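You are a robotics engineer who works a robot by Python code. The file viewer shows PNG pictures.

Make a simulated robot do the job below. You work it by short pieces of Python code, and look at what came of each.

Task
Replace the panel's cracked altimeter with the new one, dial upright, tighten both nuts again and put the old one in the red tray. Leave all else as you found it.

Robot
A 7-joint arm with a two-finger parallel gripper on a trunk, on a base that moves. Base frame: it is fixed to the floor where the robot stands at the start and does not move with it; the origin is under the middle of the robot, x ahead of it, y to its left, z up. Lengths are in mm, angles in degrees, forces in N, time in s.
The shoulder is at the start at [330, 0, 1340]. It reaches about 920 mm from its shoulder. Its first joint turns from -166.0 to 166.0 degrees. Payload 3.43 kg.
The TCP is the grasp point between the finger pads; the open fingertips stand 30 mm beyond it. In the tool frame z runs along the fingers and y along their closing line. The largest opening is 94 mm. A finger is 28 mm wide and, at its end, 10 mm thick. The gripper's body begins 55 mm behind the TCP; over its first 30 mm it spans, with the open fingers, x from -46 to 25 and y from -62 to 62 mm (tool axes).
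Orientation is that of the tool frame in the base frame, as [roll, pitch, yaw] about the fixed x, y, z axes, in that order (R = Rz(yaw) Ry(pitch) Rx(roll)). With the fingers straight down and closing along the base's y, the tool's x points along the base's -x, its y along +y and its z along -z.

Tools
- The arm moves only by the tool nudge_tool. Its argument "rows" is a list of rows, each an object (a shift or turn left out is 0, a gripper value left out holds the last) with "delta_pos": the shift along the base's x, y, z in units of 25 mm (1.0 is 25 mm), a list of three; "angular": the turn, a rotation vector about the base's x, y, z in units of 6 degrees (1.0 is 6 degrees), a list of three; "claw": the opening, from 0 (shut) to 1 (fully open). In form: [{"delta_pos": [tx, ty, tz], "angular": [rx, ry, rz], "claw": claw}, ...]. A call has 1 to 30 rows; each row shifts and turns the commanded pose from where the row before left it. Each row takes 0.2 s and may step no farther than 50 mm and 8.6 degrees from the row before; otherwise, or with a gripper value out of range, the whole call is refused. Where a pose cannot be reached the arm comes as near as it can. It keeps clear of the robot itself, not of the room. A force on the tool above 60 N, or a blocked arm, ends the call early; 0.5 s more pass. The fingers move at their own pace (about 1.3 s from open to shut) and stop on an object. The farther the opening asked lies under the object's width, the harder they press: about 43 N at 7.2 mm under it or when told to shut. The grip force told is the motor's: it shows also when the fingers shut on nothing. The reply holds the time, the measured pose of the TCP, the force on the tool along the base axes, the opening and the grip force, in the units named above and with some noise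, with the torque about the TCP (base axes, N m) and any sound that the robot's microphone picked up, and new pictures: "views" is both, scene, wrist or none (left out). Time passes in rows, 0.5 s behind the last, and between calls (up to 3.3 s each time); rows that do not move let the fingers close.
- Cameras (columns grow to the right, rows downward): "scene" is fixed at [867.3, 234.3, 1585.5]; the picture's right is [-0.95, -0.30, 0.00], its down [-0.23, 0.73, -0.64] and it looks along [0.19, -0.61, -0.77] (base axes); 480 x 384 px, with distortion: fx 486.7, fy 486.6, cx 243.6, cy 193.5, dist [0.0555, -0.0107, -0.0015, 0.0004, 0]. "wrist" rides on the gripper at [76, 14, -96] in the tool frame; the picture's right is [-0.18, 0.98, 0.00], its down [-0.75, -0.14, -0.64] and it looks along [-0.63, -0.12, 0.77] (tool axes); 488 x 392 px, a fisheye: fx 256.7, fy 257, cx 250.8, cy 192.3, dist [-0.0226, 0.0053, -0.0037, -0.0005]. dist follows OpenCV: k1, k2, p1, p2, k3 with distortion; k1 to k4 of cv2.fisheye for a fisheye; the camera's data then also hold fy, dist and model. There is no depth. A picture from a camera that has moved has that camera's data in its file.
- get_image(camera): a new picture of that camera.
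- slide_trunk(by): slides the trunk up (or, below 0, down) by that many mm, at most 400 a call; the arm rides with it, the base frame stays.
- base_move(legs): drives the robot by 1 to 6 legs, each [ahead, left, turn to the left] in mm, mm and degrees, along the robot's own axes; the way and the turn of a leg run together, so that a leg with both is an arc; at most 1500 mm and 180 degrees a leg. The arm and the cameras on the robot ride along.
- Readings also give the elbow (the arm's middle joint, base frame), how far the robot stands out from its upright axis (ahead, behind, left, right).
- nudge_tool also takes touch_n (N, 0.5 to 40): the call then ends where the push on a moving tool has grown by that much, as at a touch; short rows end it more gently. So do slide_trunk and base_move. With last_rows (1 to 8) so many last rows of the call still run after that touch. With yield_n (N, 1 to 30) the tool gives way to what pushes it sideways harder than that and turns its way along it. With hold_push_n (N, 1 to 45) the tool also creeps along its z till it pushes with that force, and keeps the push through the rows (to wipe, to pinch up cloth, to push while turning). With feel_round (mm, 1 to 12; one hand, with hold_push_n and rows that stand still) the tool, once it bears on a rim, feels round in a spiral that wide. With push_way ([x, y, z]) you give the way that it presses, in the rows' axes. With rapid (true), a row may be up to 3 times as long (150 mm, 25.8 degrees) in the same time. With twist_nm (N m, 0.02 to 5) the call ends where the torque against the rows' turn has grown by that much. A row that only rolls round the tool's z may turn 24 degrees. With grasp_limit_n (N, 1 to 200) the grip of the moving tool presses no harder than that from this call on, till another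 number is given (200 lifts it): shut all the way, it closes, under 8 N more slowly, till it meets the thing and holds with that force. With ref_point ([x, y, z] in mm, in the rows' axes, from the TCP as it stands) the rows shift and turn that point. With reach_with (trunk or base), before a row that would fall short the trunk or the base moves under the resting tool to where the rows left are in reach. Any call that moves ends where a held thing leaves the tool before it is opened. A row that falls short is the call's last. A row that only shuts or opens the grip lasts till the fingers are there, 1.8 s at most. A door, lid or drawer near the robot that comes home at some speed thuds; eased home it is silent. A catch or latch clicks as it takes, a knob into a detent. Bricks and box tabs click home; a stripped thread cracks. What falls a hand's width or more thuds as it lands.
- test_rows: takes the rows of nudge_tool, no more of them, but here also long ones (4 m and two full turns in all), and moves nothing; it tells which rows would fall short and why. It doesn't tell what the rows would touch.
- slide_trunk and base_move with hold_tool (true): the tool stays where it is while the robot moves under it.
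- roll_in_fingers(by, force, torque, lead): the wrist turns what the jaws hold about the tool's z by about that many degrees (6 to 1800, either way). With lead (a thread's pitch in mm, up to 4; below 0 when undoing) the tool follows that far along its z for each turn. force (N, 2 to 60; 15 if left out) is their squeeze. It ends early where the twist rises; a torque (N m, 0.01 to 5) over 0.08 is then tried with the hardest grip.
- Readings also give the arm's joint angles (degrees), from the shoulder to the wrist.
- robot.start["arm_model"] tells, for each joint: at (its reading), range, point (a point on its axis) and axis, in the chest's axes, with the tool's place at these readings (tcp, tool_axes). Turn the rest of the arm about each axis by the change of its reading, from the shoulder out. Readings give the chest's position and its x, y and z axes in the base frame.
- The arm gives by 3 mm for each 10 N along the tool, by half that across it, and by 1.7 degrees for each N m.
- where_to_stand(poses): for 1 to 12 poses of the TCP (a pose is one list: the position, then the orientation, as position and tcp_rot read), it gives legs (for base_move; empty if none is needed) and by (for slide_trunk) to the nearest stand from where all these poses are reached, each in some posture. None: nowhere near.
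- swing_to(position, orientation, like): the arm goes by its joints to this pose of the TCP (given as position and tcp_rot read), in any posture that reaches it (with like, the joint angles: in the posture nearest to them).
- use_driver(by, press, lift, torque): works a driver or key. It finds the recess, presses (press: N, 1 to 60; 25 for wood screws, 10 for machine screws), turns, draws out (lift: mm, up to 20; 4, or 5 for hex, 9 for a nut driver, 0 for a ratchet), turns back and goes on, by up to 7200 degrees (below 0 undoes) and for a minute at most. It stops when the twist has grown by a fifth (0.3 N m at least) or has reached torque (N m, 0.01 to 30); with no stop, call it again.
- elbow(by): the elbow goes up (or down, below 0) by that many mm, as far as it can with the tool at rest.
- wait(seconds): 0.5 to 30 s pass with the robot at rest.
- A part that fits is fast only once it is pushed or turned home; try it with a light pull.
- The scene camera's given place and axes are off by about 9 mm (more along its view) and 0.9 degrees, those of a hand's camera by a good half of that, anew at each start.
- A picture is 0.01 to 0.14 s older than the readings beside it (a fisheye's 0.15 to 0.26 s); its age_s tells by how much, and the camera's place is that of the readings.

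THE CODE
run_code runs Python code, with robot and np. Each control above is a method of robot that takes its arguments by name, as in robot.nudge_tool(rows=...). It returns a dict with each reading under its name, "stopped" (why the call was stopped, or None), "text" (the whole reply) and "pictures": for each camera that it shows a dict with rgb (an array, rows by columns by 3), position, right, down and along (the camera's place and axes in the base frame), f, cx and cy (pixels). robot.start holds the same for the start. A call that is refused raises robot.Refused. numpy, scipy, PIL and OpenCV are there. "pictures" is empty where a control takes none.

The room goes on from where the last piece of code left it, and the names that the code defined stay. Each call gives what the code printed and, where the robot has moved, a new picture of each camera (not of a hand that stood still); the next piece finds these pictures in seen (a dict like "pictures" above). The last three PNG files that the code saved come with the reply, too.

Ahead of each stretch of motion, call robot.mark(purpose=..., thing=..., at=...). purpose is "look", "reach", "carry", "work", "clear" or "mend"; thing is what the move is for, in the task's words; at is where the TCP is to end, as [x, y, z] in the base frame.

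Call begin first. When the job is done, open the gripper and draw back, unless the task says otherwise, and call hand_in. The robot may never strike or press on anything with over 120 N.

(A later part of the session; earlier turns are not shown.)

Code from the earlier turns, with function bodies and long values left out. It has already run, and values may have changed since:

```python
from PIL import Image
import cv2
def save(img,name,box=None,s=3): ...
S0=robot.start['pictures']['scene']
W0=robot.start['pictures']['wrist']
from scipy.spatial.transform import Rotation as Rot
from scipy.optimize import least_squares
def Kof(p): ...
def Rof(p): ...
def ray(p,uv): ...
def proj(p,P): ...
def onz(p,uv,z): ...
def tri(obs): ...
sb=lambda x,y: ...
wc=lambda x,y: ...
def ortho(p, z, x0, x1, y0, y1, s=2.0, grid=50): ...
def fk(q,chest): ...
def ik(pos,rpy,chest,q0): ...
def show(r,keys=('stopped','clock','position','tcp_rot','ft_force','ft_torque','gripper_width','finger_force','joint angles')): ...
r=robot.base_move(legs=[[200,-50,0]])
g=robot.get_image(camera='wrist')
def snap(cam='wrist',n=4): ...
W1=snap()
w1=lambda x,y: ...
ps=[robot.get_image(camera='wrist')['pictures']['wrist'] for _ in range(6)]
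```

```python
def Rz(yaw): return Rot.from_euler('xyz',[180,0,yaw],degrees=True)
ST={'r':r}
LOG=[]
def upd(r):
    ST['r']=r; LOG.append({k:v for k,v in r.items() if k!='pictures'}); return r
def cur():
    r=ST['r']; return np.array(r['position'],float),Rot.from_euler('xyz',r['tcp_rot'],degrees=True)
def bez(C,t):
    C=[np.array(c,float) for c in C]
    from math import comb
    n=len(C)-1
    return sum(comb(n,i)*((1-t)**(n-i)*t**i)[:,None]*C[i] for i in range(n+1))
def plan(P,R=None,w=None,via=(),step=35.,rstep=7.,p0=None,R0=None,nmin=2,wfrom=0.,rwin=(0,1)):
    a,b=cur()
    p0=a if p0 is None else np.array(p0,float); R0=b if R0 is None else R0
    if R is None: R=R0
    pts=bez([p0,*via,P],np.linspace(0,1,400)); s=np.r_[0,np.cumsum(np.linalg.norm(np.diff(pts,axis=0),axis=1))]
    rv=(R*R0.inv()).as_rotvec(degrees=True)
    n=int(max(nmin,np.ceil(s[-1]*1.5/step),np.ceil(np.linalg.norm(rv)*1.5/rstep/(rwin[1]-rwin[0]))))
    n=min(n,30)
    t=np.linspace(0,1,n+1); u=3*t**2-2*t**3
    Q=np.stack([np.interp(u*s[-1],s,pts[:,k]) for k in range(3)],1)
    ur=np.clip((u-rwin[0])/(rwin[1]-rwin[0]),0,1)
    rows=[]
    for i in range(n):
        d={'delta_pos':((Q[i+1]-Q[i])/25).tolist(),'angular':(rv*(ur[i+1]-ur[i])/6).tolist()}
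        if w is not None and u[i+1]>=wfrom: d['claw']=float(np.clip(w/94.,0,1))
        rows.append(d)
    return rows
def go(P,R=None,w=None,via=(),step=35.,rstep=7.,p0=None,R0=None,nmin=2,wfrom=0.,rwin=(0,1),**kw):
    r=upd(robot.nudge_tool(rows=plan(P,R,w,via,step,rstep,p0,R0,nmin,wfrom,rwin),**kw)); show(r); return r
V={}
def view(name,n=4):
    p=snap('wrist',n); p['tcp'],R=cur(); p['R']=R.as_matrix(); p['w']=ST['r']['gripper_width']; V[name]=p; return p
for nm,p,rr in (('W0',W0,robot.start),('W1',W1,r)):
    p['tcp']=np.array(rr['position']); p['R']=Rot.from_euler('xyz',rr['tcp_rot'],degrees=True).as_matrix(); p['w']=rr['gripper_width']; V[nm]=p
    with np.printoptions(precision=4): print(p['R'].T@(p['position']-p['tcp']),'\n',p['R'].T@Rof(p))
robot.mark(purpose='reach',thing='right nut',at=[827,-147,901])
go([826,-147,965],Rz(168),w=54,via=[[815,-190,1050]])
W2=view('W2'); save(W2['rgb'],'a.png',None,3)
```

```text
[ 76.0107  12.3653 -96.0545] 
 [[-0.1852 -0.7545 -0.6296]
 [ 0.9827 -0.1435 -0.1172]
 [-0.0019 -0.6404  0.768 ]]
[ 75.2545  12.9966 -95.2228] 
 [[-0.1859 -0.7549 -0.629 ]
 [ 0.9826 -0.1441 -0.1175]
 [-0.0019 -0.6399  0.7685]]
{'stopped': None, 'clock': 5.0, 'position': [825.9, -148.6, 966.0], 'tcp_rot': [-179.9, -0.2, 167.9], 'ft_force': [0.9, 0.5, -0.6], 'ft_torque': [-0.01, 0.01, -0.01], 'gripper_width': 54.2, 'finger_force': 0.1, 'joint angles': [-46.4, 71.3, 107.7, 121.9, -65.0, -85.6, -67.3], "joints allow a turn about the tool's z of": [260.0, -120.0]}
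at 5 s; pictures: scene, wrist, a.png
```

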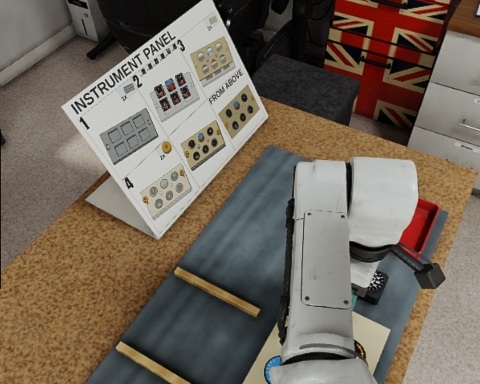

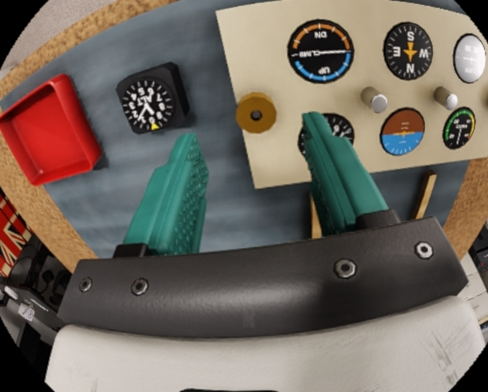

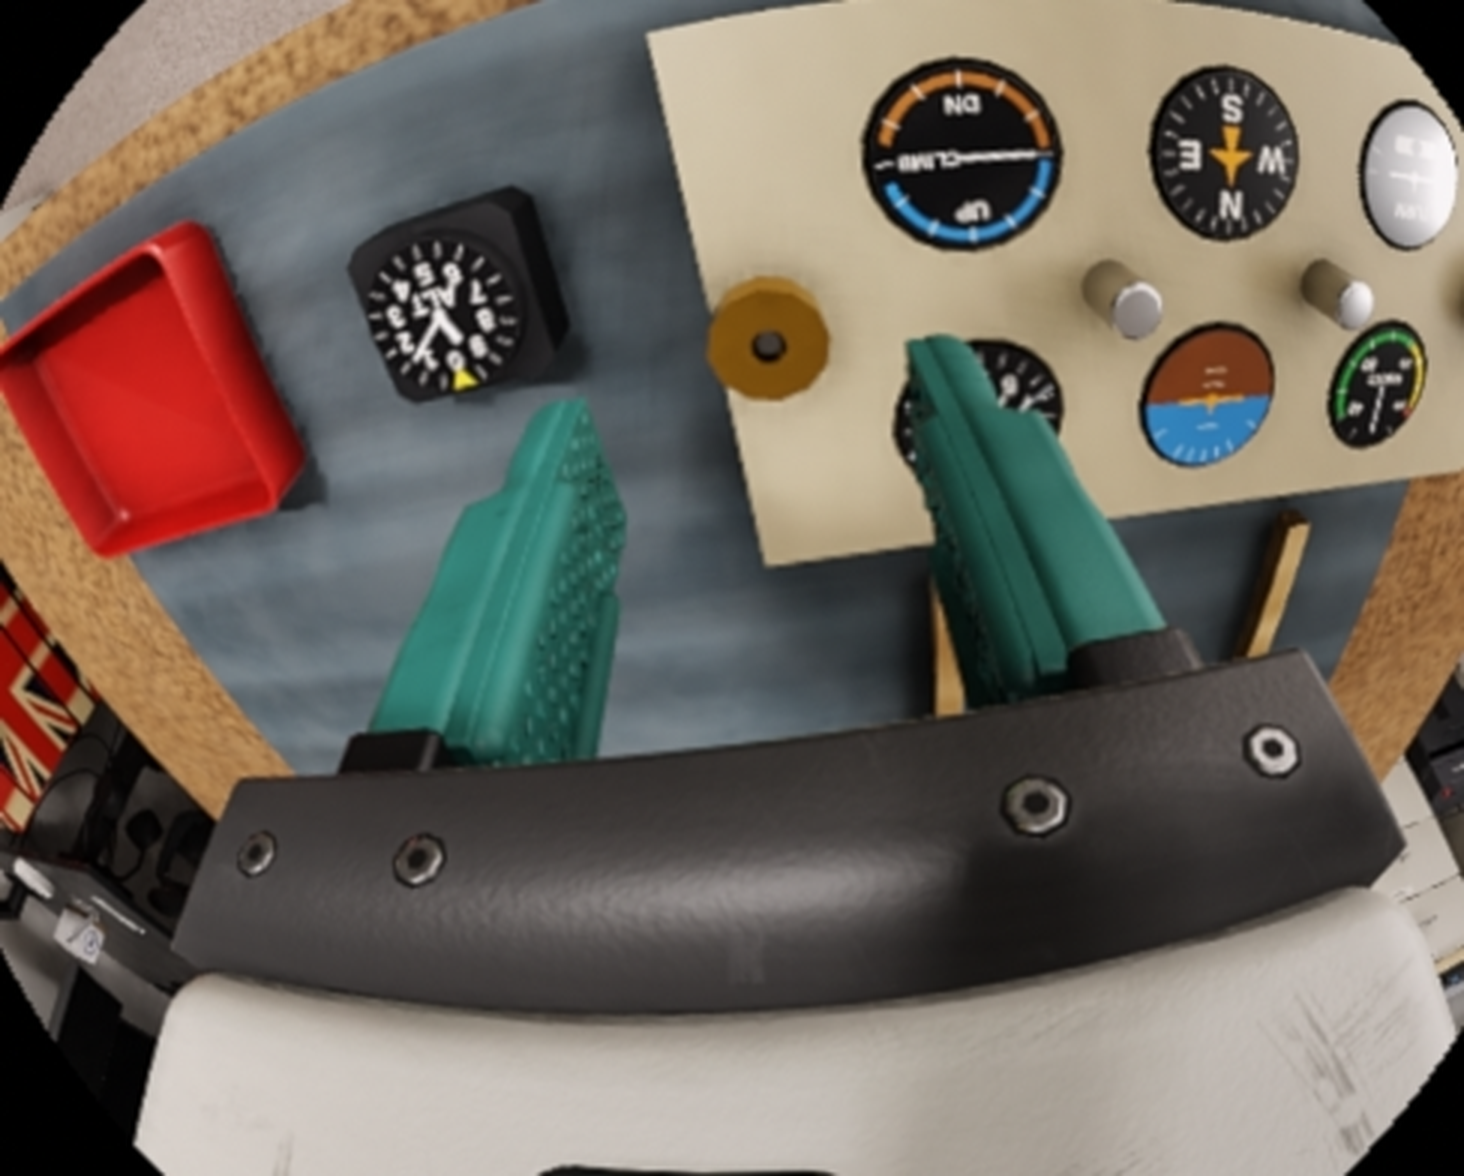

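```python
with np.printoptions(precision=4): p=W2; print(p['R'].T@(p['position']-p['tcp']),'\n',p['R'].T@Rof(p))
for n,a,b,c in [('nutR',sb(603,692),w1(758,591),wc(769,347)),('post',sb(483,941),w1(1060,679),wc(1138,310)),('vsi',sb(644,921),w1(947,445),wc(963,154)),('c2',sb(853,797),w1(752,155),wc(647,34)),('new',sb(748,545),w1(338,362),wc(440,316)),('att',sb(306,1010),w1(1045,813),wc(1210,396))]:
    print(n,tri([(W1,b),(W2,c)]),tri([(S0,a),(W2,c)]))
def tool2base(p,P): return np.array(P,float).reshape(-1,3)@p['R'].T+p['tcp']
def overlay(p,curves,name,box=None,s=4,col=(255,0,255),pp=None):
    im=Image.fromarray(p['rgb']); box=box or (0,0,im.width,im.height)
    im=np.array(im.crop(box).resize(((box[2]-box[0])*s,(box[3]-box[1])*s),Image.BICUBIC))
    for C in curves:
        C=np.array(C,float)
        uv=C if C.shape[-1]==2 else proj(pp or p,C)
        uv=(uv.reshape(-1,2)+.5-np.array(box[:2]))*s
        for u in uv:
            if np.all(np.abs(u)<5000): cv2.circle(im,(int(round(u[0])),int(round(u[1]))),1,col,-1)
    Image.fromarray(im).save(name)
def seg(a,b,n=20): return np.linspace(np.array(a,float),np.array(b,float),n)
def fing(p):
    out=[]
    for sg in (-1,1):
        y=sg*p['w']/2
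        out+= [tool2base(p,seg([14,y,30],[-14,y,30])),tool2base(p,seg([14,y,30],[14,y,-30])),tool2base(p,seg([-14,y,30],[-14,y,-30]))]
    return out
overlay(W2,fing(W2),'a.png',(110,80,410,270),5)
overlay(W1,fing(W1),'b.png',(70,80,440,270),4)
```

```text
[ 77.3885  13.8949 -94.2548] 
 [[-0.182  -0.7524 -0.6331]
 [ 0.9833 -0.1399 -0.1165]
 [-0.0009 -0.6437  0.7653]]
nutR (array([ 824.3, -144.1,  882.5]), [array([-0. , -0.6]), array([0.3, 1. ])]) (array([ 827.4, -147.2,  880.1]), [array([1.1, 2.3]), array([-2. ,  4.6])])
post (array([844.9, -49.2, 883.9]), [array([-0. , -0.3]), array([0.2, 0.6])]) (array([845.5, -54. , 890.2]), [array([2.3, 2.8]), array([-1.7,  5.9])])
vsi (array([797.8, -80.6, 865.9]), [array([ 0.1, -0.8]), array([0.4, 1.6])]) (array([800.1, -83.5, 870.6]), [array([2.7, 2.4]), array([-0.7,  6.4])])
c2 (array([ 740.9, -140.6,  867.8]), [array([ 0.2, -0.7]), array([0.3, 1.3])]) (array([ 745.6, -140.6,  876. ]), [array([3.4, 1.6]), array([1.6, 6.9])])
new (array([ 784.1, -228.5,  861.4]), [array([ 0., -1.]), array([0.5, 1.4])]) (array([ 788.2, -247.8,  829.3]), [array([0.1, 1. ]), array([-1.1,  1.4])])
att (array([893. , -18.3, 861.7]), [array([-0.1, -0.2]), array([0.2, 0.4])]) (array([890.1, -25.8, 871.8]), [array([2., 3.]), array([-1.7,  4.8])])
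at 5 s; pictures: a.png, b.png
```

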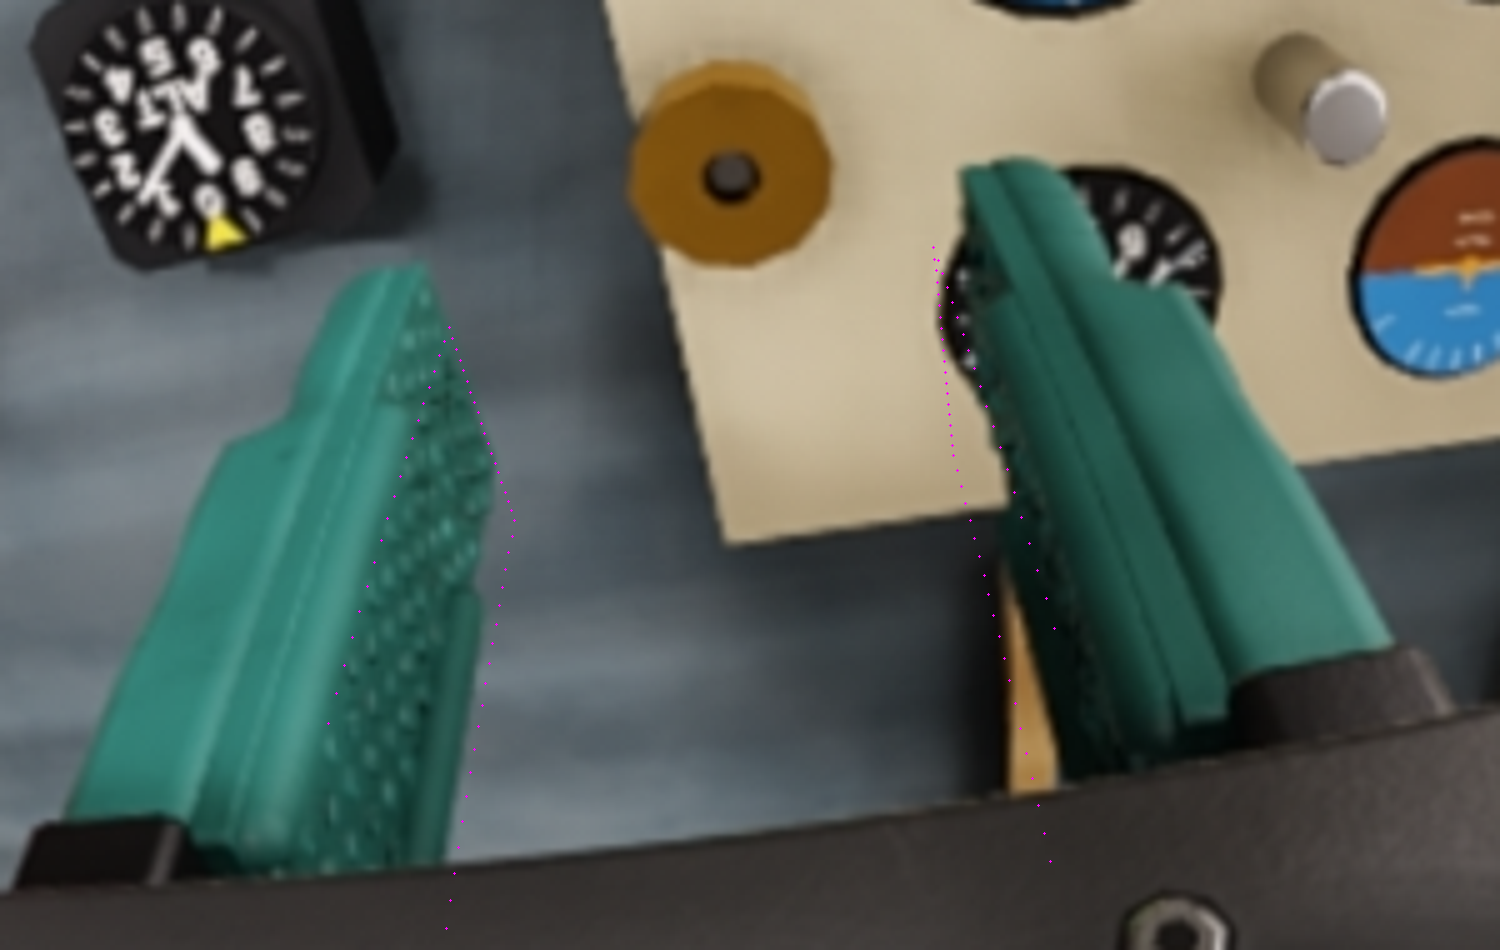

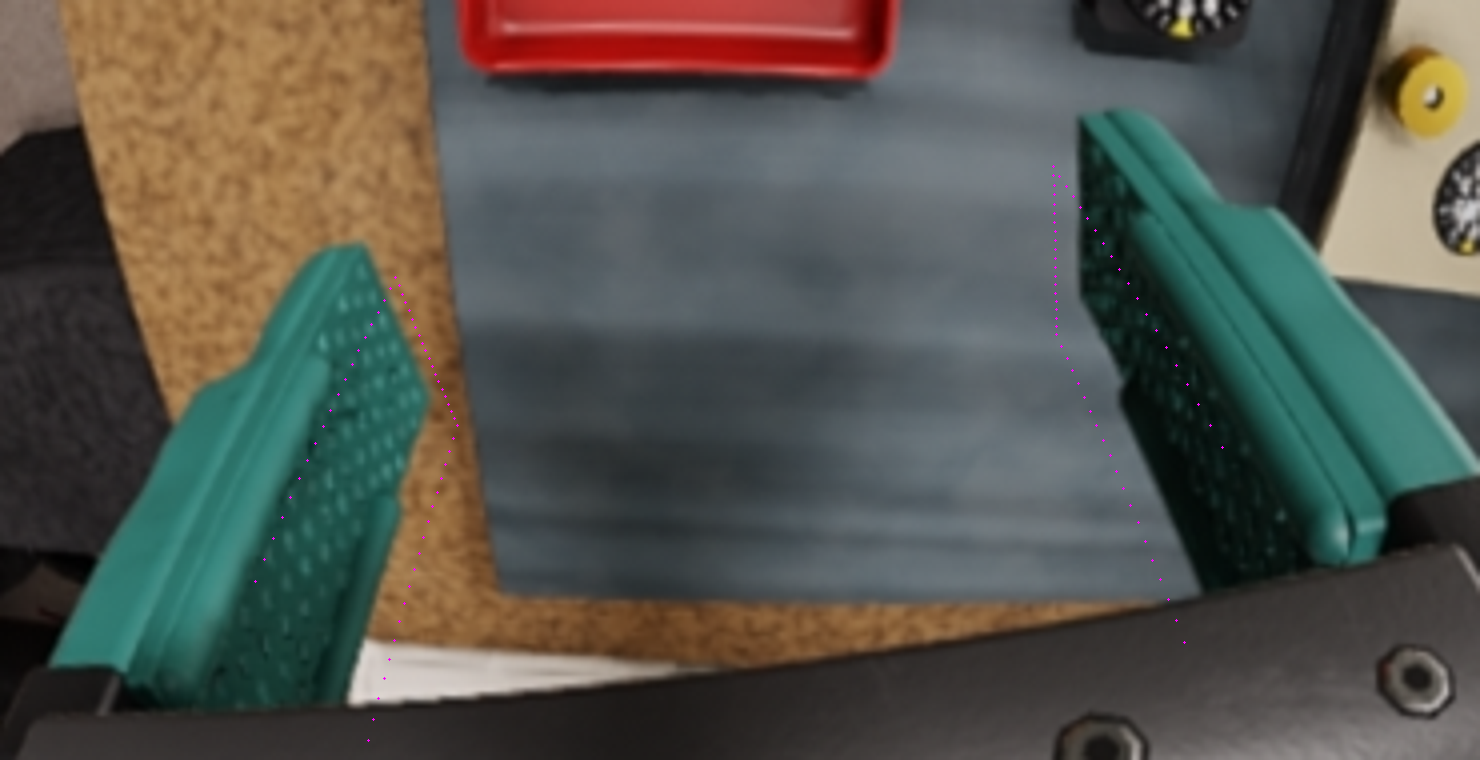

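```python
rs=[]
with np.printoptions(precision=4):
    print(W2['position'],W2['right'],W2['along'])
    for i in range(5):
        r=robot.wait(seconds=0.5); p=robot.get_image(camera='wrist')['pictures']['wrist']; rs.append((r,p))
        print(r['position'],r['tcp_rot'],r['ft_force'],r['joint angles'],r['chest position'],p['position'],p['right'],p['along'])
```

```text
[ 753.5 -118.7 1060.5] [ 0.3841  0.9233 -0.0014] [ 0.5917 -0.2473 -0.7673]
[826.0, -148.6, 966.2] [-179.9, -0.2, 167.9] [0.3, -0.8, 0.1] [-46.4, 71.4, 107.7, 121.9, -65.0, -85.6, -67.3] [528.6, -50.1, 1341.6] [ 753.6 -118.8 1060.7] [ 0.3836  0.9235 -0.0008] [ 0.5923 -0.2467 -0.7671]
[826.1, -148.6, 966.3] [-179.9, -0.2, 167.9] [-0.6, -1.0, -0.3] [-46.4, 71.4, 107.7, 121.9, -65.0, -85.7, -67.4] [528.6, -50.1, 1341.6] [ 753.6 -118.8 1060.7] [ 0.3835  0.9236 -0.0006] [ 0.5924 -0.2465 -0.767 ]
[826.1, -148.6, 966.3] [-179.9, -0.2, 167.9] [-0.2, -0.7, -0.4] [-46.4, 71.4, 107.7, 121.9, -65.0, -85.6, -67.4] [528.6, -50.1, 1341.6] [ 753.6 -118.8 1060.7] [ 0.3836  0.9235 -0.0006] [ 0.5923 -0.2466 -0.767 ]
[826.1, -148.7, 966.3] [-179.9, -0.2, 167.9] [-0.4, 0.1, -0.3] [-46.4, 71.4, 107.7, 121.9, -65.0, -85.6, -67.4] [528.6, -50.1, 1341.6] [ 753.6 -118.8 1060.7] [ 0.3836  0.9235 -0.0007] [ 0.5923 -0.2466 -0.767 ]
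[826.1, -148.7, 966.3] [-179.9, -0.2, 167.9] [0.2, -0.3, 0.8] [-46.4, 71.4, 107.7, 121.9, -65.0, -85.6, -67.4] [528.6, -50.1, 1341.6] [ 753.6 -118.8 1060.7] [ 0.3836  0.9235 -0.0007] [ 0.5923 -0.2466 -0.767 ]
at 8 s; pictures: scene, wrist
```

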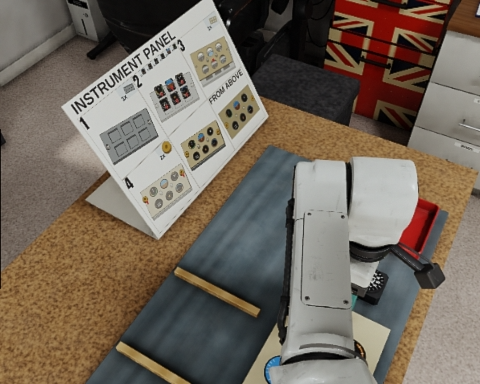

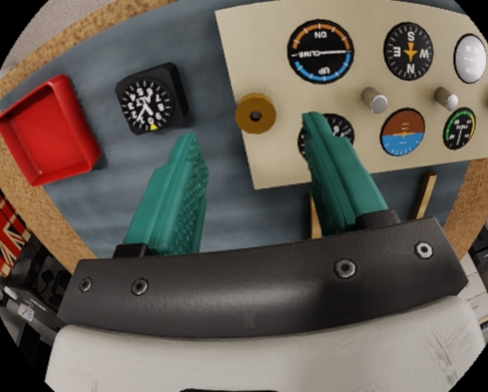

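```python
upd(r); W2=view('W2')
M0=np.diag([-1,1,-1.])@Rof(W0); T0=np.array([76,14,-96.])
def camtool(p):
    R=Rof(p)@M0.T; return np.array(p['position'])-R@T0,R
def corr(p,d):
    q=dict(p); t,R=camtool(p)
    Rc=R@Rot.from_rotvec(d[3:6],degrees=True).as_matrix()@M0
    q['position']=t+R@(T0+d[:3]); q['right'],q['down'],q['along']=Rc.T; q['tcp']=t;q['R']=R; return q
def corrS(p,d):
    q=dict(p); Rc=Rot.from_rotvec(d[3:6],degrees=True).as_matrix()@Rof(p)
    q['position']=p['position']+d[:3]; q['right'],q['down'],q['along']=Rc.T; return q
for k,p in V.items(): t,R=camtool(p); print(k,t,Rot.from_matrix(R).as_euler('xyz',degrees=True),p['tcp'])
z2=lambda x,y:(110+x/5-.5,80+y/5-.5); z1=lambda x,y:(70+x/4-.5,80+y/4-.5)
FO=[('W2',-1,1,z2(424,263)),('W2',-1,-1,z2(494,462)),('W2',1,1,z2(961,170)),('W1',-1,1,z1(364,245)),('W1',-1,-1,z1(430,395)),('W1',1,1,z1(1079,118)),('W1',1,-1,z1(1081,295))]
PO={'nutR':{'S':sb(603,692),'W1':w1(758,591),'W2':wc(769,347)},'post':{'S':sb(483,941),'W1':w1(1060,679),'W2':wc(1138,310)},'vsi':{'S':sb(644,921),'W1':w1(947,445),'W2':wc(965,154)},'c2':{'S':sb(853,797),'W1':w1(752,155),'W2':wc(647,34)},'c1':{'S':sb(391,575),'W2':z2(725,545)},'new':{'S':sb(748,545),'W1':w1(338,362),'W2':wc(440,316),'W0':wc(1003,588)},'att':{'S':sb(306,1010),'W1':w1(1045,813),'W2':wc(1212,398)},'mat':{'S':sb(1142,212),'W0':wc(541,407)},'yel':{'S':sb(693,519),'W0':wc(994,618),'W1':w1(318,470),'W2':z2(223,235)}}
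names=list(PO)
X0=[tri([(S0 if k=='S' else V[k],uv) for k,uv in PO[n].items()])[0] for n in names]
def res(x,wf=1.):
    d=x[:6];ds=x[6:12];hw,zt,dy=x[12:15];X=x[15:].reshape(-1,3)
    C={k:corr(p,d) for k,p in V.items()}; C['S']=corrS(S0,ds); out=[]
    for k,sy,sx,uv in FO: out+=list(wf*(proj(C[k],tool2base(C[k],[sx*hw,sy*(C[k]['w']/2+dy),zt]))[0]-uv)/.5)
    for n,P in zip(names,X):
        for k,uv in PO[n].items(): out+=list((proj(C[k],P)[0]-uv)/.5)
    return np.r_[out,d[:3]/5,d[3:]/.5,ds[:3]/9,ds[3:]/.9,(hw-14)/2,(zt-30)/.7,dy/.5]
for wf in (0,1):
    s=least_squares(res,np.r_[np.zeros(12),14,30,0,np.ravel(X0)],args=(wf,))
    with np.printoptions(precision=2):
        print(s.x[:15],s.cost); print(np.sqrt(np.diag(np.linalg.inv(s.jac.T@s.jac)))[:18]); print(dict(zip(names,s.x[15:].reshape(-1,3))))
print(s.fun[:14]*.5)
D=s.x[:6].copy(); DS=s.x[6:12].copy()
```

```text
W0 [ 579.4 -326.  1064.9] [180.   0. 180.] [ 579.6 -324.4 1065. ]
W1 [ 780.2 -373.4 1063.9] [ 180.    -0.1 -179.9] [ 779.7 -372.4 1064.9]
W2 [ 825.  -148.4  964.7] [-179.9   -0.   168. ] [ 826.1 -148.7  966.3]
[  3.81   8.09   5.09  -0.66  -0.5   -0.16 -10.56  13.92  15.68   0.67
  -0.3   -0.07  14.    30.    -0.  ] 19.305192743286057
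[3.92 3.62 4.67 0.22 0.24 0.15 6.58 5.96 6.9  0.43 0.49 0.23 2.   0.7
 0.5  4.17 3.36 5.11]
{'nutR': array([ 822.17, -133.01,  882.08]), 'post': array([841.34, -41.05, 886.61]), 'vsi': array([795.94, -70.33, 866.48]), 'c2': array([ 740.33, -129.61,  865.91]), 'c1': array([ 897.1 , -163.54,  866.88]), 'new': array([ 783.3 , -216.22,  857.36]), 'att': array([887.13, -12.01, 868.52]), 'mat': array([ 652.16, -436.66,  817.  ]), 'yel': array([ 803.82, -220.62,  858.18])}
[-10.09  -3.42   7.06  -0.34  -0.11  -0.31  -3.9    0.85  12.09   0.52
  -0.5    0.01  13.32  29.95   0.72] 45.070592697556535
[0.66 0.46 1.2  0.18 0.17 0.1  6.29 5.46 6.45 0.41 0.46 0.22 0.16 0.69
 0.32 0.76 0.47 1.76]
{'nutR': array([ 831.96, -147.54,  880.37]), 'post': array([850.95, -55.8 , 884.04]), 'vsi': array([805.66, -85.13, 864.35]), 'c2': array([ 750.4 , -144.33,  864.95]), 'c1': array([ 906.69, -178.01,  864.48]), 'new': array([ 793.23, -230.22,  856.54]), 'att': array([896.51, -26.81, 865.48]), 'mat': array([ 663.06, -448.74,  817.54]), 'yel': array([ 813.64, -234.55,  857.23])}
[ 0.3 -0.2 -0.2  0.6  0.   0.5  0.1 -1.2 -0.5 -0.3  0.1  0.8 -0.4  0. ]
at 8 s; pictures: none, as the robot has not moved
```

```python
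go([831,-147,927],Rz(78),rstep=8.4)
W3=view('W3'); save(W3['rgb'],'a.png',None,3)
t,R=camtool(W3); print(t,Rot.from_matrix(R).as_euler('xyz',degrees=True))
```

```text
{'stopped': None, 'clock': 11.3, 'position': [829.5, -147.1, 925.7], 'tcp_rot': [179.9, 0.1, 77.9], 'ft_force': [0.2, -0.2, -1.1], 'ft_torque': [-0.03, 0.01, -0.02], 'gripper_width': 54.2, 'finger_force': 0.0, 'joint angles': [-38.1, 82.8, 120.9, 117.1, -67.9, -66.6, 16.6], "joints allow a turn about the tool's z of": [170.0, -230.0]}
[ 831.4 -145.9  925.2] [179.9   0.   77.8]
at 11 s; pictures: scene, wrist, a.png
```

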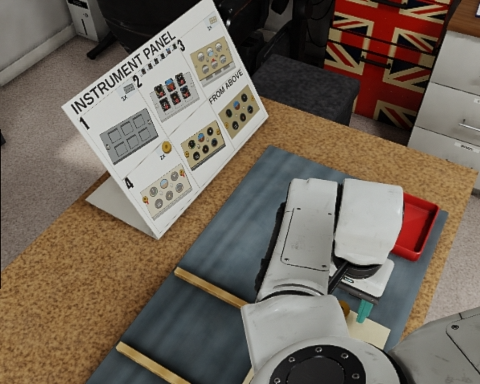

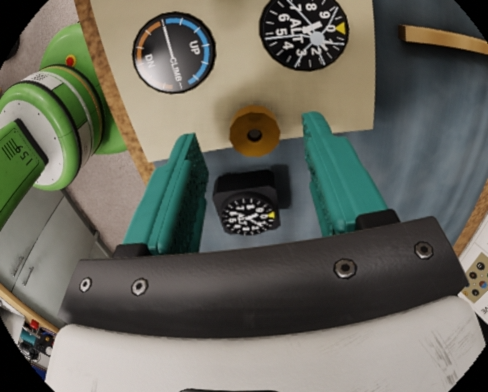

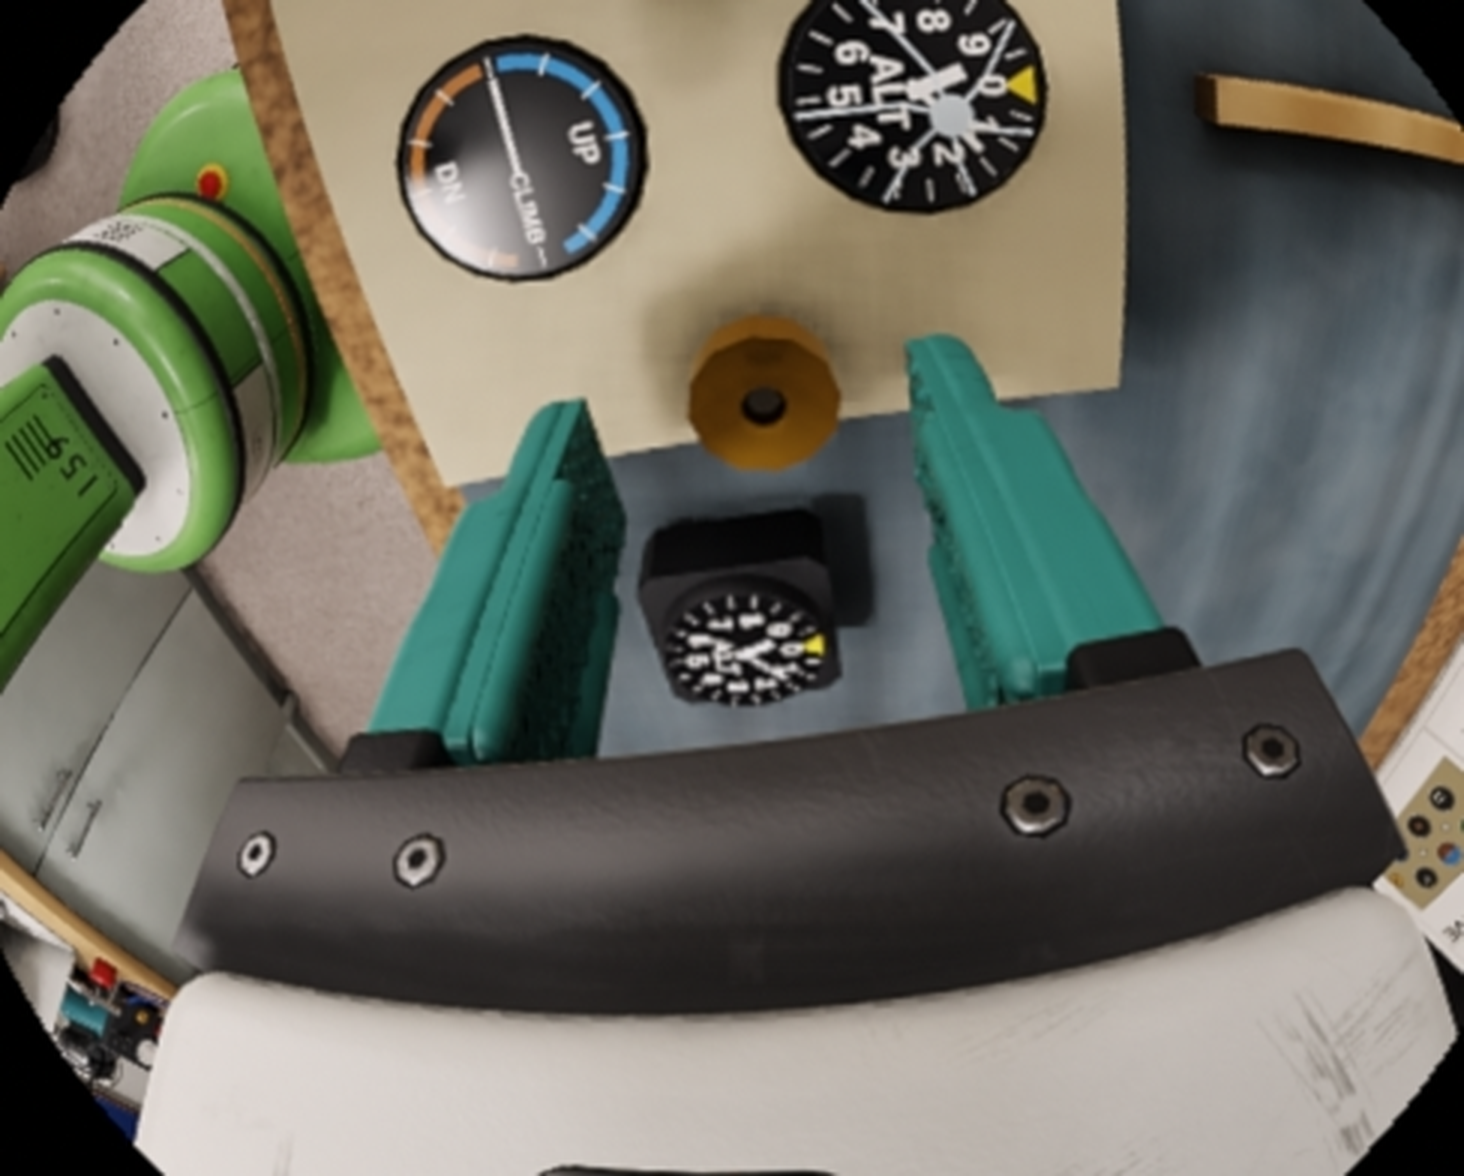

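```python
from scipy.ndimage import map_coordinates, gaussian_filter1d, binary_dilation
PO['nutR']['W3']=wc(764,406);PO['vsi']['W3']=wc(521,160);PO['c2']['W3']=wc(444,488);PO['c1']['W3']=wc(1120,386);PO['new']['W3']=wc(745,653);PO['yel']['W3']=wc(817,644)
for wf in (0,1):
    s=least_squares(res,np.r_[np.zeros(12),14,30,0,np.ravel(X0)],args=(wf,))
    with np.printoptions(precision=2):
        print(s.x[:15],s.cost); print(np.sqrt(np.diag(np.linalg.inv(s.jac.T@s.jac)))[:18]); print(dict(zip(names,s.x[15:].reshape(-1,3))))
camtool_c=camtool
def camtool_r(p): return p['tcp'],p['R']
camtool=camtool_r
print('by readings')
for wf in (0,1):
    s2=least_squares(res,np.r_[np.zeros(12),14,30,0,np.ravel(X0)],args=(wf,))
    with np.printoptions(precision=2):
        print(s2.x[:15],s2.cost); print(dict(zip(names,s2.x[15:].reshape(-1,3))))
camtool=camtool_c
for k,p in V.items(): print(k,p['R'].T@(p['position']-p['tcp']))
```

```text
[-8.71 -3.03  6.81 -0.   -0.43 -0.48 -4.69  7.93 20.53  0.36 -0.57  0.08
 14.   30.    0.  ] 41.62726190899537
[0.67 0.57 4.61 0.15 0.18 0.1  6.16 4.86 6.49 0.38 0.44 0.2  2.   0.7
 0.5  0.28 0.3  4.83]
{'nutR': array([ 831.92, -148.15,  879.82]), 'post': array([851.17, -55.29, 882.15]), 'vsi': array([805.84, -85.14, 861.62]), 'c2': array([ 749.53, -144.84,  864.49]), 'c1': array([ 908.74, -179.25,  863.42]), 'new': array([ 793.06, -231.23,  857.46]), 'att': array([897.34, -25.87, 863.22]), 'mat': array([ 662.74, -448.9 ,  822.11]), 'yel': array([ 813.7 , -235.53,  857.93])}
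[-9.78 -2.92  7.01 -0.1  -0.19 -0.29 -3.93  6.4  18.43  0.37 -0.61 -0.08
 13.37 29.99  0.8 ] 54.8631539031322
[0.51 0.36 0.89 0.11 0.16 0.09 6.13 4.57 5.83 0.37 0.44 0.2  0.14 0.69
 0.21 0.24 0.29 0.97]
{'nutR': array([ 832.07, -148.15,  880.05]), 'post': array([851.61, -55.52, 882.34]), 'vsi': array([806.3 , -85.29, 861.99]), 'c2': array([ 750.01, -144.51,  864.57]), 'c1': array([ 908.39, -179.35,  863.61]), 'new': array([ 793.07, -231.07,  856.89]), 'att': array([897.69, -26.35, 863.39]), 'mat': array([ 662.2 , -448.91,  820.52]), 'yel': array([ 813.66, -235.45,  857.36])}
by readings
[-6.81 -2.32  5.38 -0.13 -0.57 -0.13 -4.14  7.23 18.64  0.25 -0.66 -0.28
 14.   30.    0.  ] 35.647641539326344
{'nutR': array([ 831.21, -147.32,  883.42]), 'post': array([850.99, -55.11, 886.26]), 'vsi': array([805.8 , -84.66, 865.48]), 'c2': array([ 749.24, -143.67,  867.53]), 'c1': array([ 907.27, -178.81,  867.11]), 'new': array([ 792.03, -230.05,  860.79]), 'att': array([897.03, -26.23, 867.7 ]), 'mat': array([ 661.07, -446.47,  825.25]), 'yel': array([ 812.56, -234.43,  861.37])}
[-8.28 -3.08  5.15 -0.38 -0.38 -0.09 -4.32  2.34 13.39  0.31 -0.7  -0.37
 13.59 29.98  1.43] 48.47322728865583
{'nutR': array([ 831.21, -147.35,  885.26]), 'post': array([851.02, -56.07, 888.36]), 'vsi': array([806.22, -85.37, 867.75]), 'c2': array([ 750.12, -143.7 ,  868.95]), 'c1': array([ 906.22, -178.44,  869.28]), 'new': array([ 792.35, -229.69,  861.52]), 'att': array([896.6 , -27.47, 870.08]), 'mat': array([ 661.61, -446.12,  823.79]), 'yel': array([ 812.73, -234.06,  862.13])}
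W0 [ 76.   12.4 -96.1]
W1 [ 75.3  13.  -95.2]
W2 [ 77.5  13.9 -94.2]
W3 [ 77.5  15.7 -95.6]
at 11 s; pictures: none, as the robot has not moved
```

```python
def gmask(p):
    rgb=p['rgb'].astype(int); R_,G_,B_=rgb[...,0],rgb[...,1],rgb[...,2]
    m=((G_-R_>22)&(G_>=B_-2)&(G_-B_<45))|((G_>2*R_+4)&(G_>=B_))
    m=binary_dilation(m,iterations=4)
    yy,xx=np.mgrid[:m.shape[0],:m.shape[1]]
    m|=(yy>np.interp(xx,[0,60,78,200,320,436,470,488],[330,310,250,246,234,208,270,290]))
    m|=np.hypot(xx-250,yy-192)>268
    return m
def lin(rgb): return (rgb/255.)**2.2
def edges(p,pc,P,Pout,rng=4.,mode='any',thr=12,usemask=True):
    # P: points on edge; Pout: points a bit outside; returns idx, uv, normal
    a=proj(pc,P); n=proj(pc,Pout)-a; n/=np.linalg.norm(n,axis=1)[:,None]+1e-9
    tg=np.gradient(a,axis=0); nn=np.c_[-tg[:,1],tg[:,0]]; nn/=np.linalg.norm(nn,axis=1)[:,None]+1e-9
    n=nn*np.sign((nn*n).sum(1))[:,None]
    H,W=p['rgb'].shape[:2]; m=gmask(p) if (p['model']=='fisheye' and usemask) else np.zeros((H,W),bool)
    ts=np.arange(-rng-2,rng+2.01,.2); I=[];U=[];N=[]; im=p['rgb'].astype(float)
    for i in range(len(a)):
        q=a[i]+ts[:,None]*n[i]
        if q.min()<1 or q[:,0].max()>W-2 or q[:,1].max()>H-2: continue
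        if m[int(round(a[i,1])),int(round(a[i,0]))]: continue
        tt=np.array([n[i,1],-n[i,0]])
        pr=np.mean([np.stack([map_coordinates(im[...,c],[(q+o*tt)[:,1],(q+o*tt)[:,0]],order=1,mode='nearest') for c in range(3)],1) for o in(-.7,0,.7)],0)
        g=gaussian_filter1d(pr,3,axis=0,order=1)/.2
        if mode=='any': sc=np.linalg.norm(g,axis=1)/1.73
        elif mode=='up': sc=g.mean(1)
        elif mode=='down': sc=-g.mean(1)
        else: sc=g@np.array(mode,float)
        ok=np.abs(ts)<=rng; j=np.argmax(np.where(ok,sc,-1e9))
        if sc[j]<thr or abs(ts[j])>rng-.25: continue
        dd=(sc[j-1]-sc[j+1])/(2*(sc[j-1]-2*sc[j]+sc[j+1])-1e-9)
        I.append(i);U.append(a[i]+(ts[j]+.2*dd)*n[i]);N.append(n[i])
    return np.array(I,int),np.array(U).reshape(-1,2),np.array(N).reshape(-1,2)
G=dict(cx=859.,cy=-19.,zc=866.,psi=-12.3,hu=80.,hv=146.,pu=38.,pv=76.,rh=25.,nv=131.,rn=14.5,hn=16.,rp=7.,hp=20.)
def frame(cx,cy,z,psi):
    c,s_=np.cos(np.radians(psi)),np.sin(np.radians(psi)); R=np.array([[c,-s_,0],[s_,c,0],[0,0,1]])
    return lambda L: np.array(L,float).reshape(-1,3)@R.T+[cx,cy,z]
def circ(u,v,z,r,n=36):
    a=np.linspace(0,2*np.pi,n,endpoint=False); return np.c_[u+r*np.cos(a),v+r*np.sin(a),np.full(n,z)]
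def cover(g,e=0.):
    F=frame(g['cx'],g['cy'],g['zc'],g['psi']); hu,hv=g['hu'],g['hv']; C={}
    for sg in(-1,1):
        C['u%d'%sg]=F(seg([sg*(hu+e),-hv+5,0],[sg*(hu+e),hv-5,0],40))
        C['v%d'%sg]=F(seg([-hu+5,sg*(hv+e),0],[hu-5,sg*(hv+e),0],30))
        for j in(-1,0,1): C['h%d%d'%(sg,j)]=F(circ(sg*g['pu'],j*g['pv'],0,g['rh']-e))
    return C
def getobs(p,pc,g,rng):
    A=cover(g);B=cover(g,.5);O={}
    for k in A:
        I,U,N=edges(p,pc,A[k],B[k],rng,'down',18)
        if len(I): O[k]=(I,U,N)
    return O
def pert(p,d):
    q=dict(p); Rd=Rot.from_rotvec(d[3:6],degrees=True).as_matrix(); c=p.get('tcp',p['position'])
    q['position']=c+Rd@(p['position']-c)+d[:3]; q['right'],q['down'],q['along']=(Rd@Rof(p)).T
    if 'tcp' in p: q['tcp']=c+d[:3]; q['R']=Rd@p['R']
    return q
def eres(pc,A,O,b=0.):
    return np.concatenate([((proj(pc,A[k][I])-U)*N).sum(1)+b for k,(I,U,N) in O.items()])
D=s.x[:6].copy(); DS=s.x[6:12].copy()
CV={k:corr(V[k],D) for k in V}; CV['S']=corrS(S0,DS)
G['zc']=864
overlay(V['W2'],list(cover(G).values()),'a.png',(200,0,488,200),5,pp=CV['W2'])
overlay(V['W3'],list(cover(G).values()),'b.png',(80,0,400,200),4,pp=CV['W3'])
overlay(S0,list(cover(G).values()),'c.png',(230,270,410,384),6,pp=CV['S'])
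```

```text
at 11 s; pictures: a.png, b.png, c.png
```

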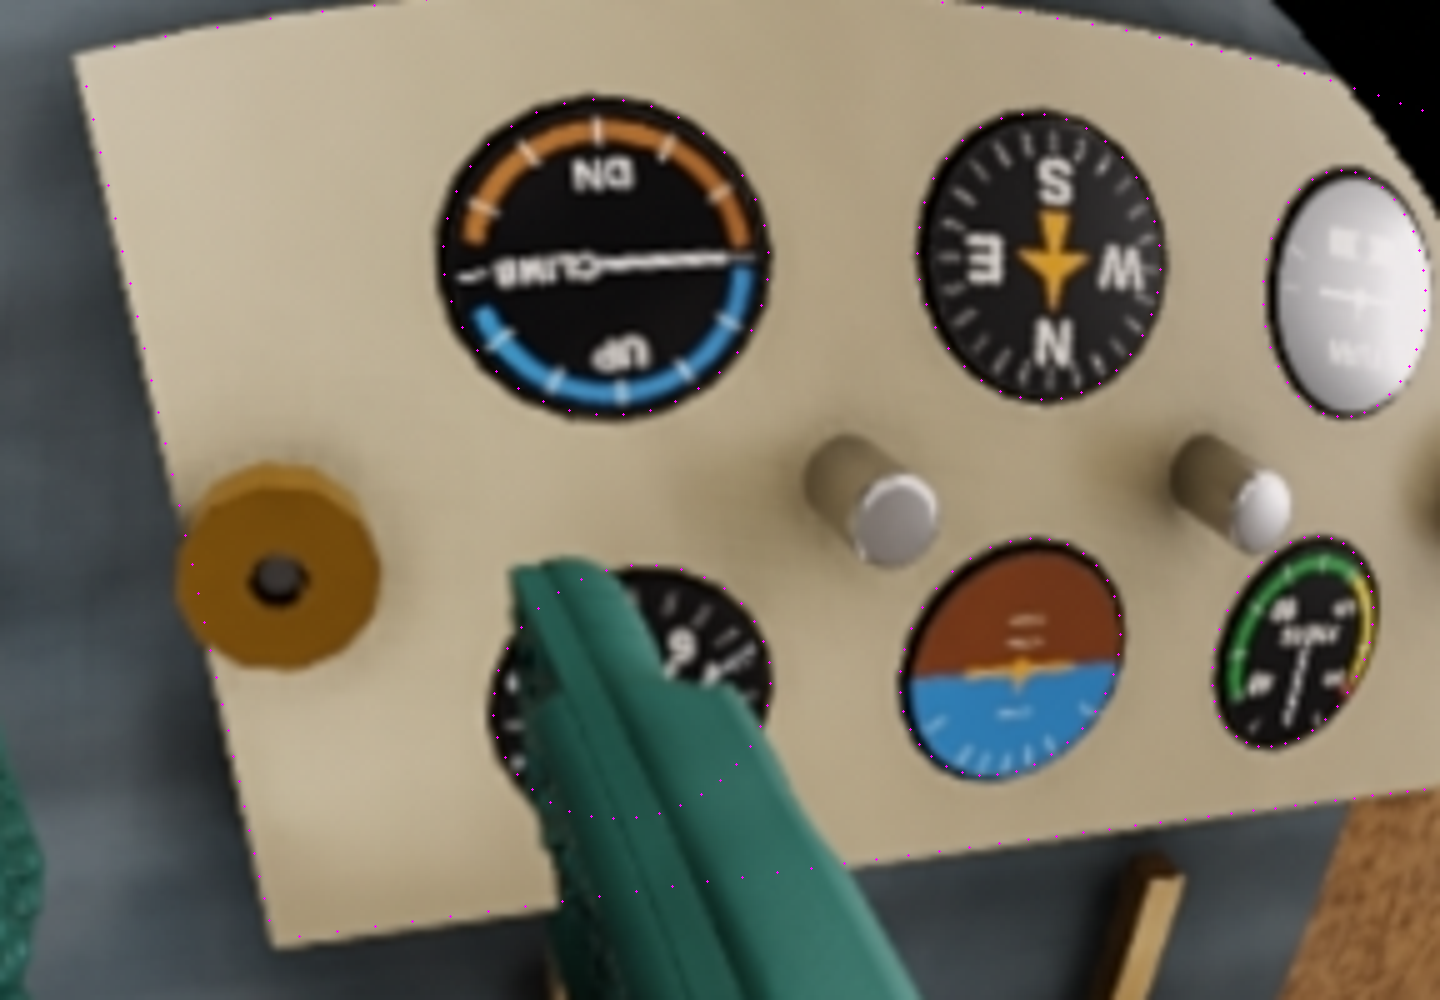

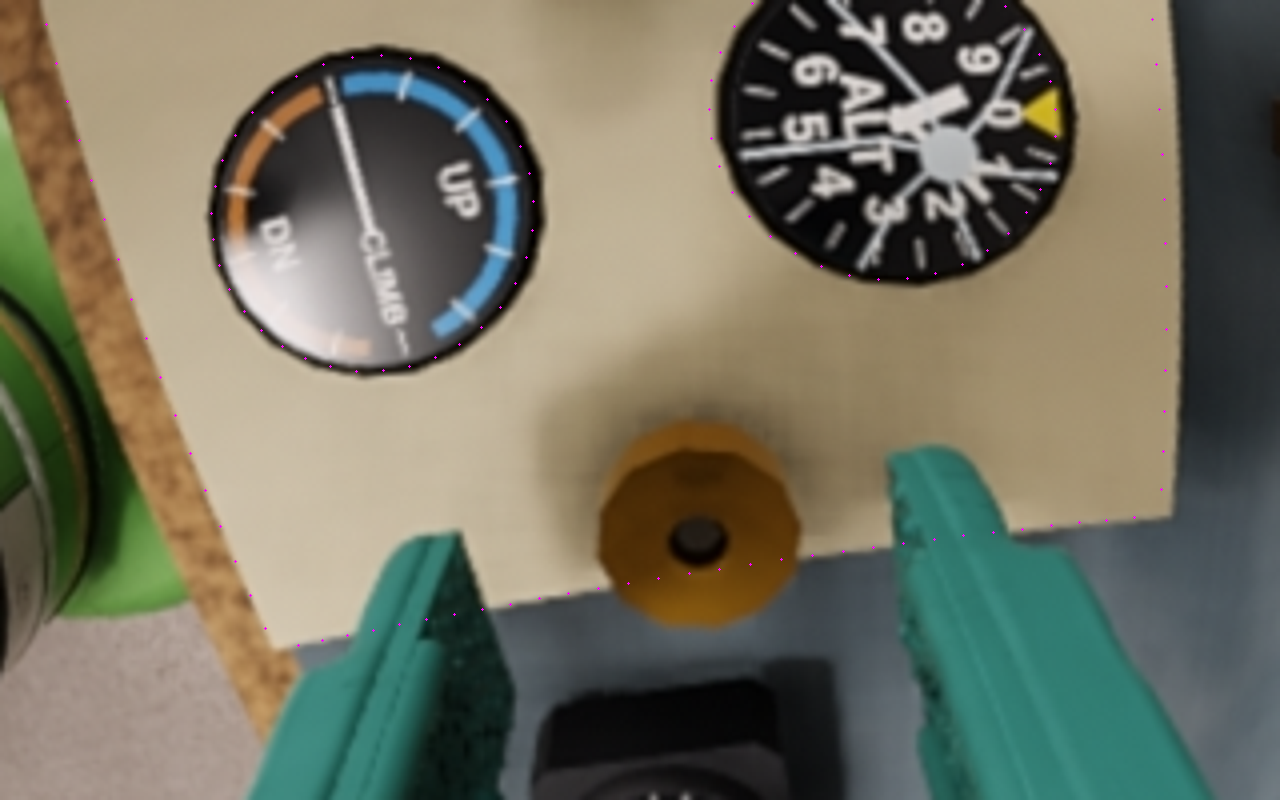

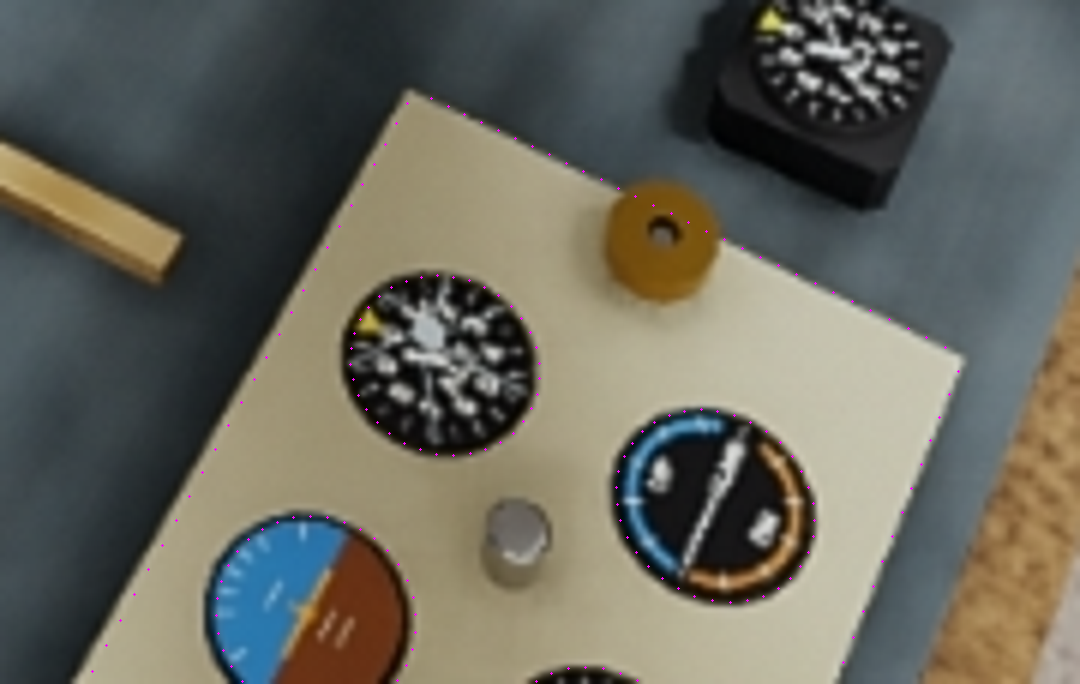

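```python
GK=['cx','cy','zc','psi','hu','hv','pu','pv','rh']
def BA(keys,G,D,DS,sp=.8,sr=.1,iters=(4,2.5),verbose=True):
    PV={k:np.zeros(6) for k in keys}
    x=np.r_[D,DS,13.4,30,.5,0,[G[k] for k in GK],np.zeros(6*len(keys))]
    def unpack(x):
        g=dict(G); g.update(zip(GK,x[16:25])); C={k:pert(corr(V[k],x[:6]),x[25+6*i:31+6*i]) for i,k in enumerate(keys)}; C['S']=corrS(S0,x[6:12]); return g,C
    for rng in iters:
        g,C=unpack(x); OB={k:getobs(S0 if k=='S' else V[k],C[k],g,rng) for k in C}
        def f(x):
            g,C=unpack(x); A=cover(g); hw,zt,dy=x[12:15]; out=[]
            for k in C:
                if OB[k]:
                    e=eres(C[k],A,OB[k],x[15])/.4; out.append(np.sign(e)*np.sqrt(np.log1p(e**2)))
            for k,sy,sx,uv in FO: out.append((proj(C[k],tool2base(C[k],[sx*hw,sy*(C[k]['w']/2+dy),zt]))[0]-uv)/.7)
            pv=x[25:].reshape(-1,6)
            return np.r_[np.concatenate(out),x[:3]/5,x[3:6]/.5,x[6:9]/9,x[9:12]/.9,(hw-14)/2,(zt-30)/.5,dy/.5,pv[:,:3].ravel()/sp,pv[:,3:].ravel()/sr]
        s=least_squares(f,x); x=s.x
    g,C=unpack(x)
    if verbose:
      with np.printoptions(precision=2):
        print(x[:16],s.cost); print({k:round(float(v),2) for k,v in g.items()}); print(x[25:].reshape(-1,6)); print(np.sqrt(np.diag(np.linalg.inv(s.jac.T@s.jac)))[:25])
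        print({k:round(float(np.median(np.abs(eres(C[k],cover(g),OB[k],x[15])))),2) for k in C if OB[k]})
    return x,g,C
x,g,C=BA(['W0','W1','W2','W3'],G,D,DS)
camtool=camtool_r
xr,gr,Cr=BA(['W0','W1','W2','W3'],dict(G,zc=868),s2.x[:6],s2.x[6:12])
camtool=camtool_c
for CC in (C,Cr):
    for n in ('nutR','post','new','mat'): print(n,tri([(CC[k],uv) for k,uv in PO[n].items()]))
```

```text
[-9.35 -2.93  7.67 -0.24 -0.52 -0.08 -2.39 12.98  7.07 -0.49 -0.54 -0.12
 13.34 29.95  0.67  0.09] 129.60452780282122
{'cx': 860.95, 'cy': -19.27, 'zc': 865.65, 'psi': -12.42, 'hu': 80.28, 'hv': 145.95, 'pu': 38.19, 'pv': 76.41, 'rh': 25.72, 'nv': 131.0, 'rn': 14.5, 'hn': 16.0, 'rp': 7.0, 'hp': 20.0}
[[ 0.87 -0.4  -0.02 -0.03 -0.03 -0.11]
 [-1.86  0.19  0.03  0.13  0.04  0.04]
 [ 0.72  0.04 -0.17  0.01 -0.02 -0.09]
 [ 0.29  0.06  0.11  0.02  0.11  0.21]]
[0.57 0.3  1.04 0.08 0.09 0.14 3.78 3.29 3.1  0.24 0.25 0.18 0.2  0.5
 0.31 0.04 0.75 0.85 1.1  0.15 0.27 0.5  0.13 0.27 0.09]
{'W0': 0.26, 'W1': 0.14, 'W2': 0.12, 'W3': 0.13, 'S': 0.08}
[-8.59 -2.7   6.47 -0.26 -0.55  0.05 -2.4  11.77  6.69 -0.54 -0.52 -0.24
 13.48 29.96  1.04  0.07] 131.81038272080556
{'cx': 860.16, 'cy': -19.88, 'zc': 868.58, 'psi': -12.54, 'hu': 79.96, 'hv': 145.43, 'pu': 38.03, 'pv': 76.13, 'rh': 25.6, 'nv': 131.0, 'rn': 14.5, 'hn': 16.0, 'rp': 7.0, 'hp': 20.0}
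[[ 1.12 -0.67  0.13 -0.02 -0.05 -0.16]
 [-1.75  0.26 -0.2   0.13  0.09 -0.05]
 [-0.28 -0.03 -0.76  0.   -0.07  0.04]
 [ 0.92  0.35  0.77  0.04  0.11  0.17]]
[0.57 0.31 1.05 0.08 0.09 0.14 3.76 3.27 3.1  0.24 0.25 0.18 0.2  0.5
 0.31 0.04 0.75 0.85 1.1  0.16 0.27 0.5  0.13 0.27 0.09]
{'W0': 0.26, 'W1': 0.14, 'W2': 0.12, 'W3': 0.14, 'S': 0.08}
nutR (array([ 832.6, -147.9,  881.5]), [array([0.1, 0.3]), array([ 0.1, -0.1]), array([-0.5,  0.6]), array([0.2, 0.1])])
post (array([852.1, -56.2, 884.7]), [array([0.4, 0.3]), array([-0.2,  0.1]), array([0.3, 0.5])])
new (array([ 793.8, -230.8,  857.9]), [array([0.1, 0.3]), array([-0.3, -0.5]), array([-0.6,  0.5]), array([0.2, 0.4]), array([ 0.3, -0.5])])
mat (array([ 663.2, -449. ,  824.6]), [array([0.4, 1.2]), array([-1. ,  1.3])])
nutR (array([ 831.7, -148. ,  884.4]), [array([0.1, 0.3]), array([ 0.1, -0.1]), array([-0.4,  0.6]), array([0.2, 0.1])])
post (array([851.3, -56.6, 887.5]), [array([0.4, 0.3]), array([-0.2,  0.2]), array([0.3, 0.4])])
new (array([ 792.9, -230.4,  861. ]), [array([0.1, 0.3]), array([-0.2, -0.5]), array([-0.5,  0.6]), array([0.1, 0.4]), array([ 0.3, -0.5])])
mat (array([ 662.4, -447.1,  828.4]), [array([0.4, 1.2]), array([-1. ,  1.3])])
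at 11 s; pictures: none, as the robot has not moved
```

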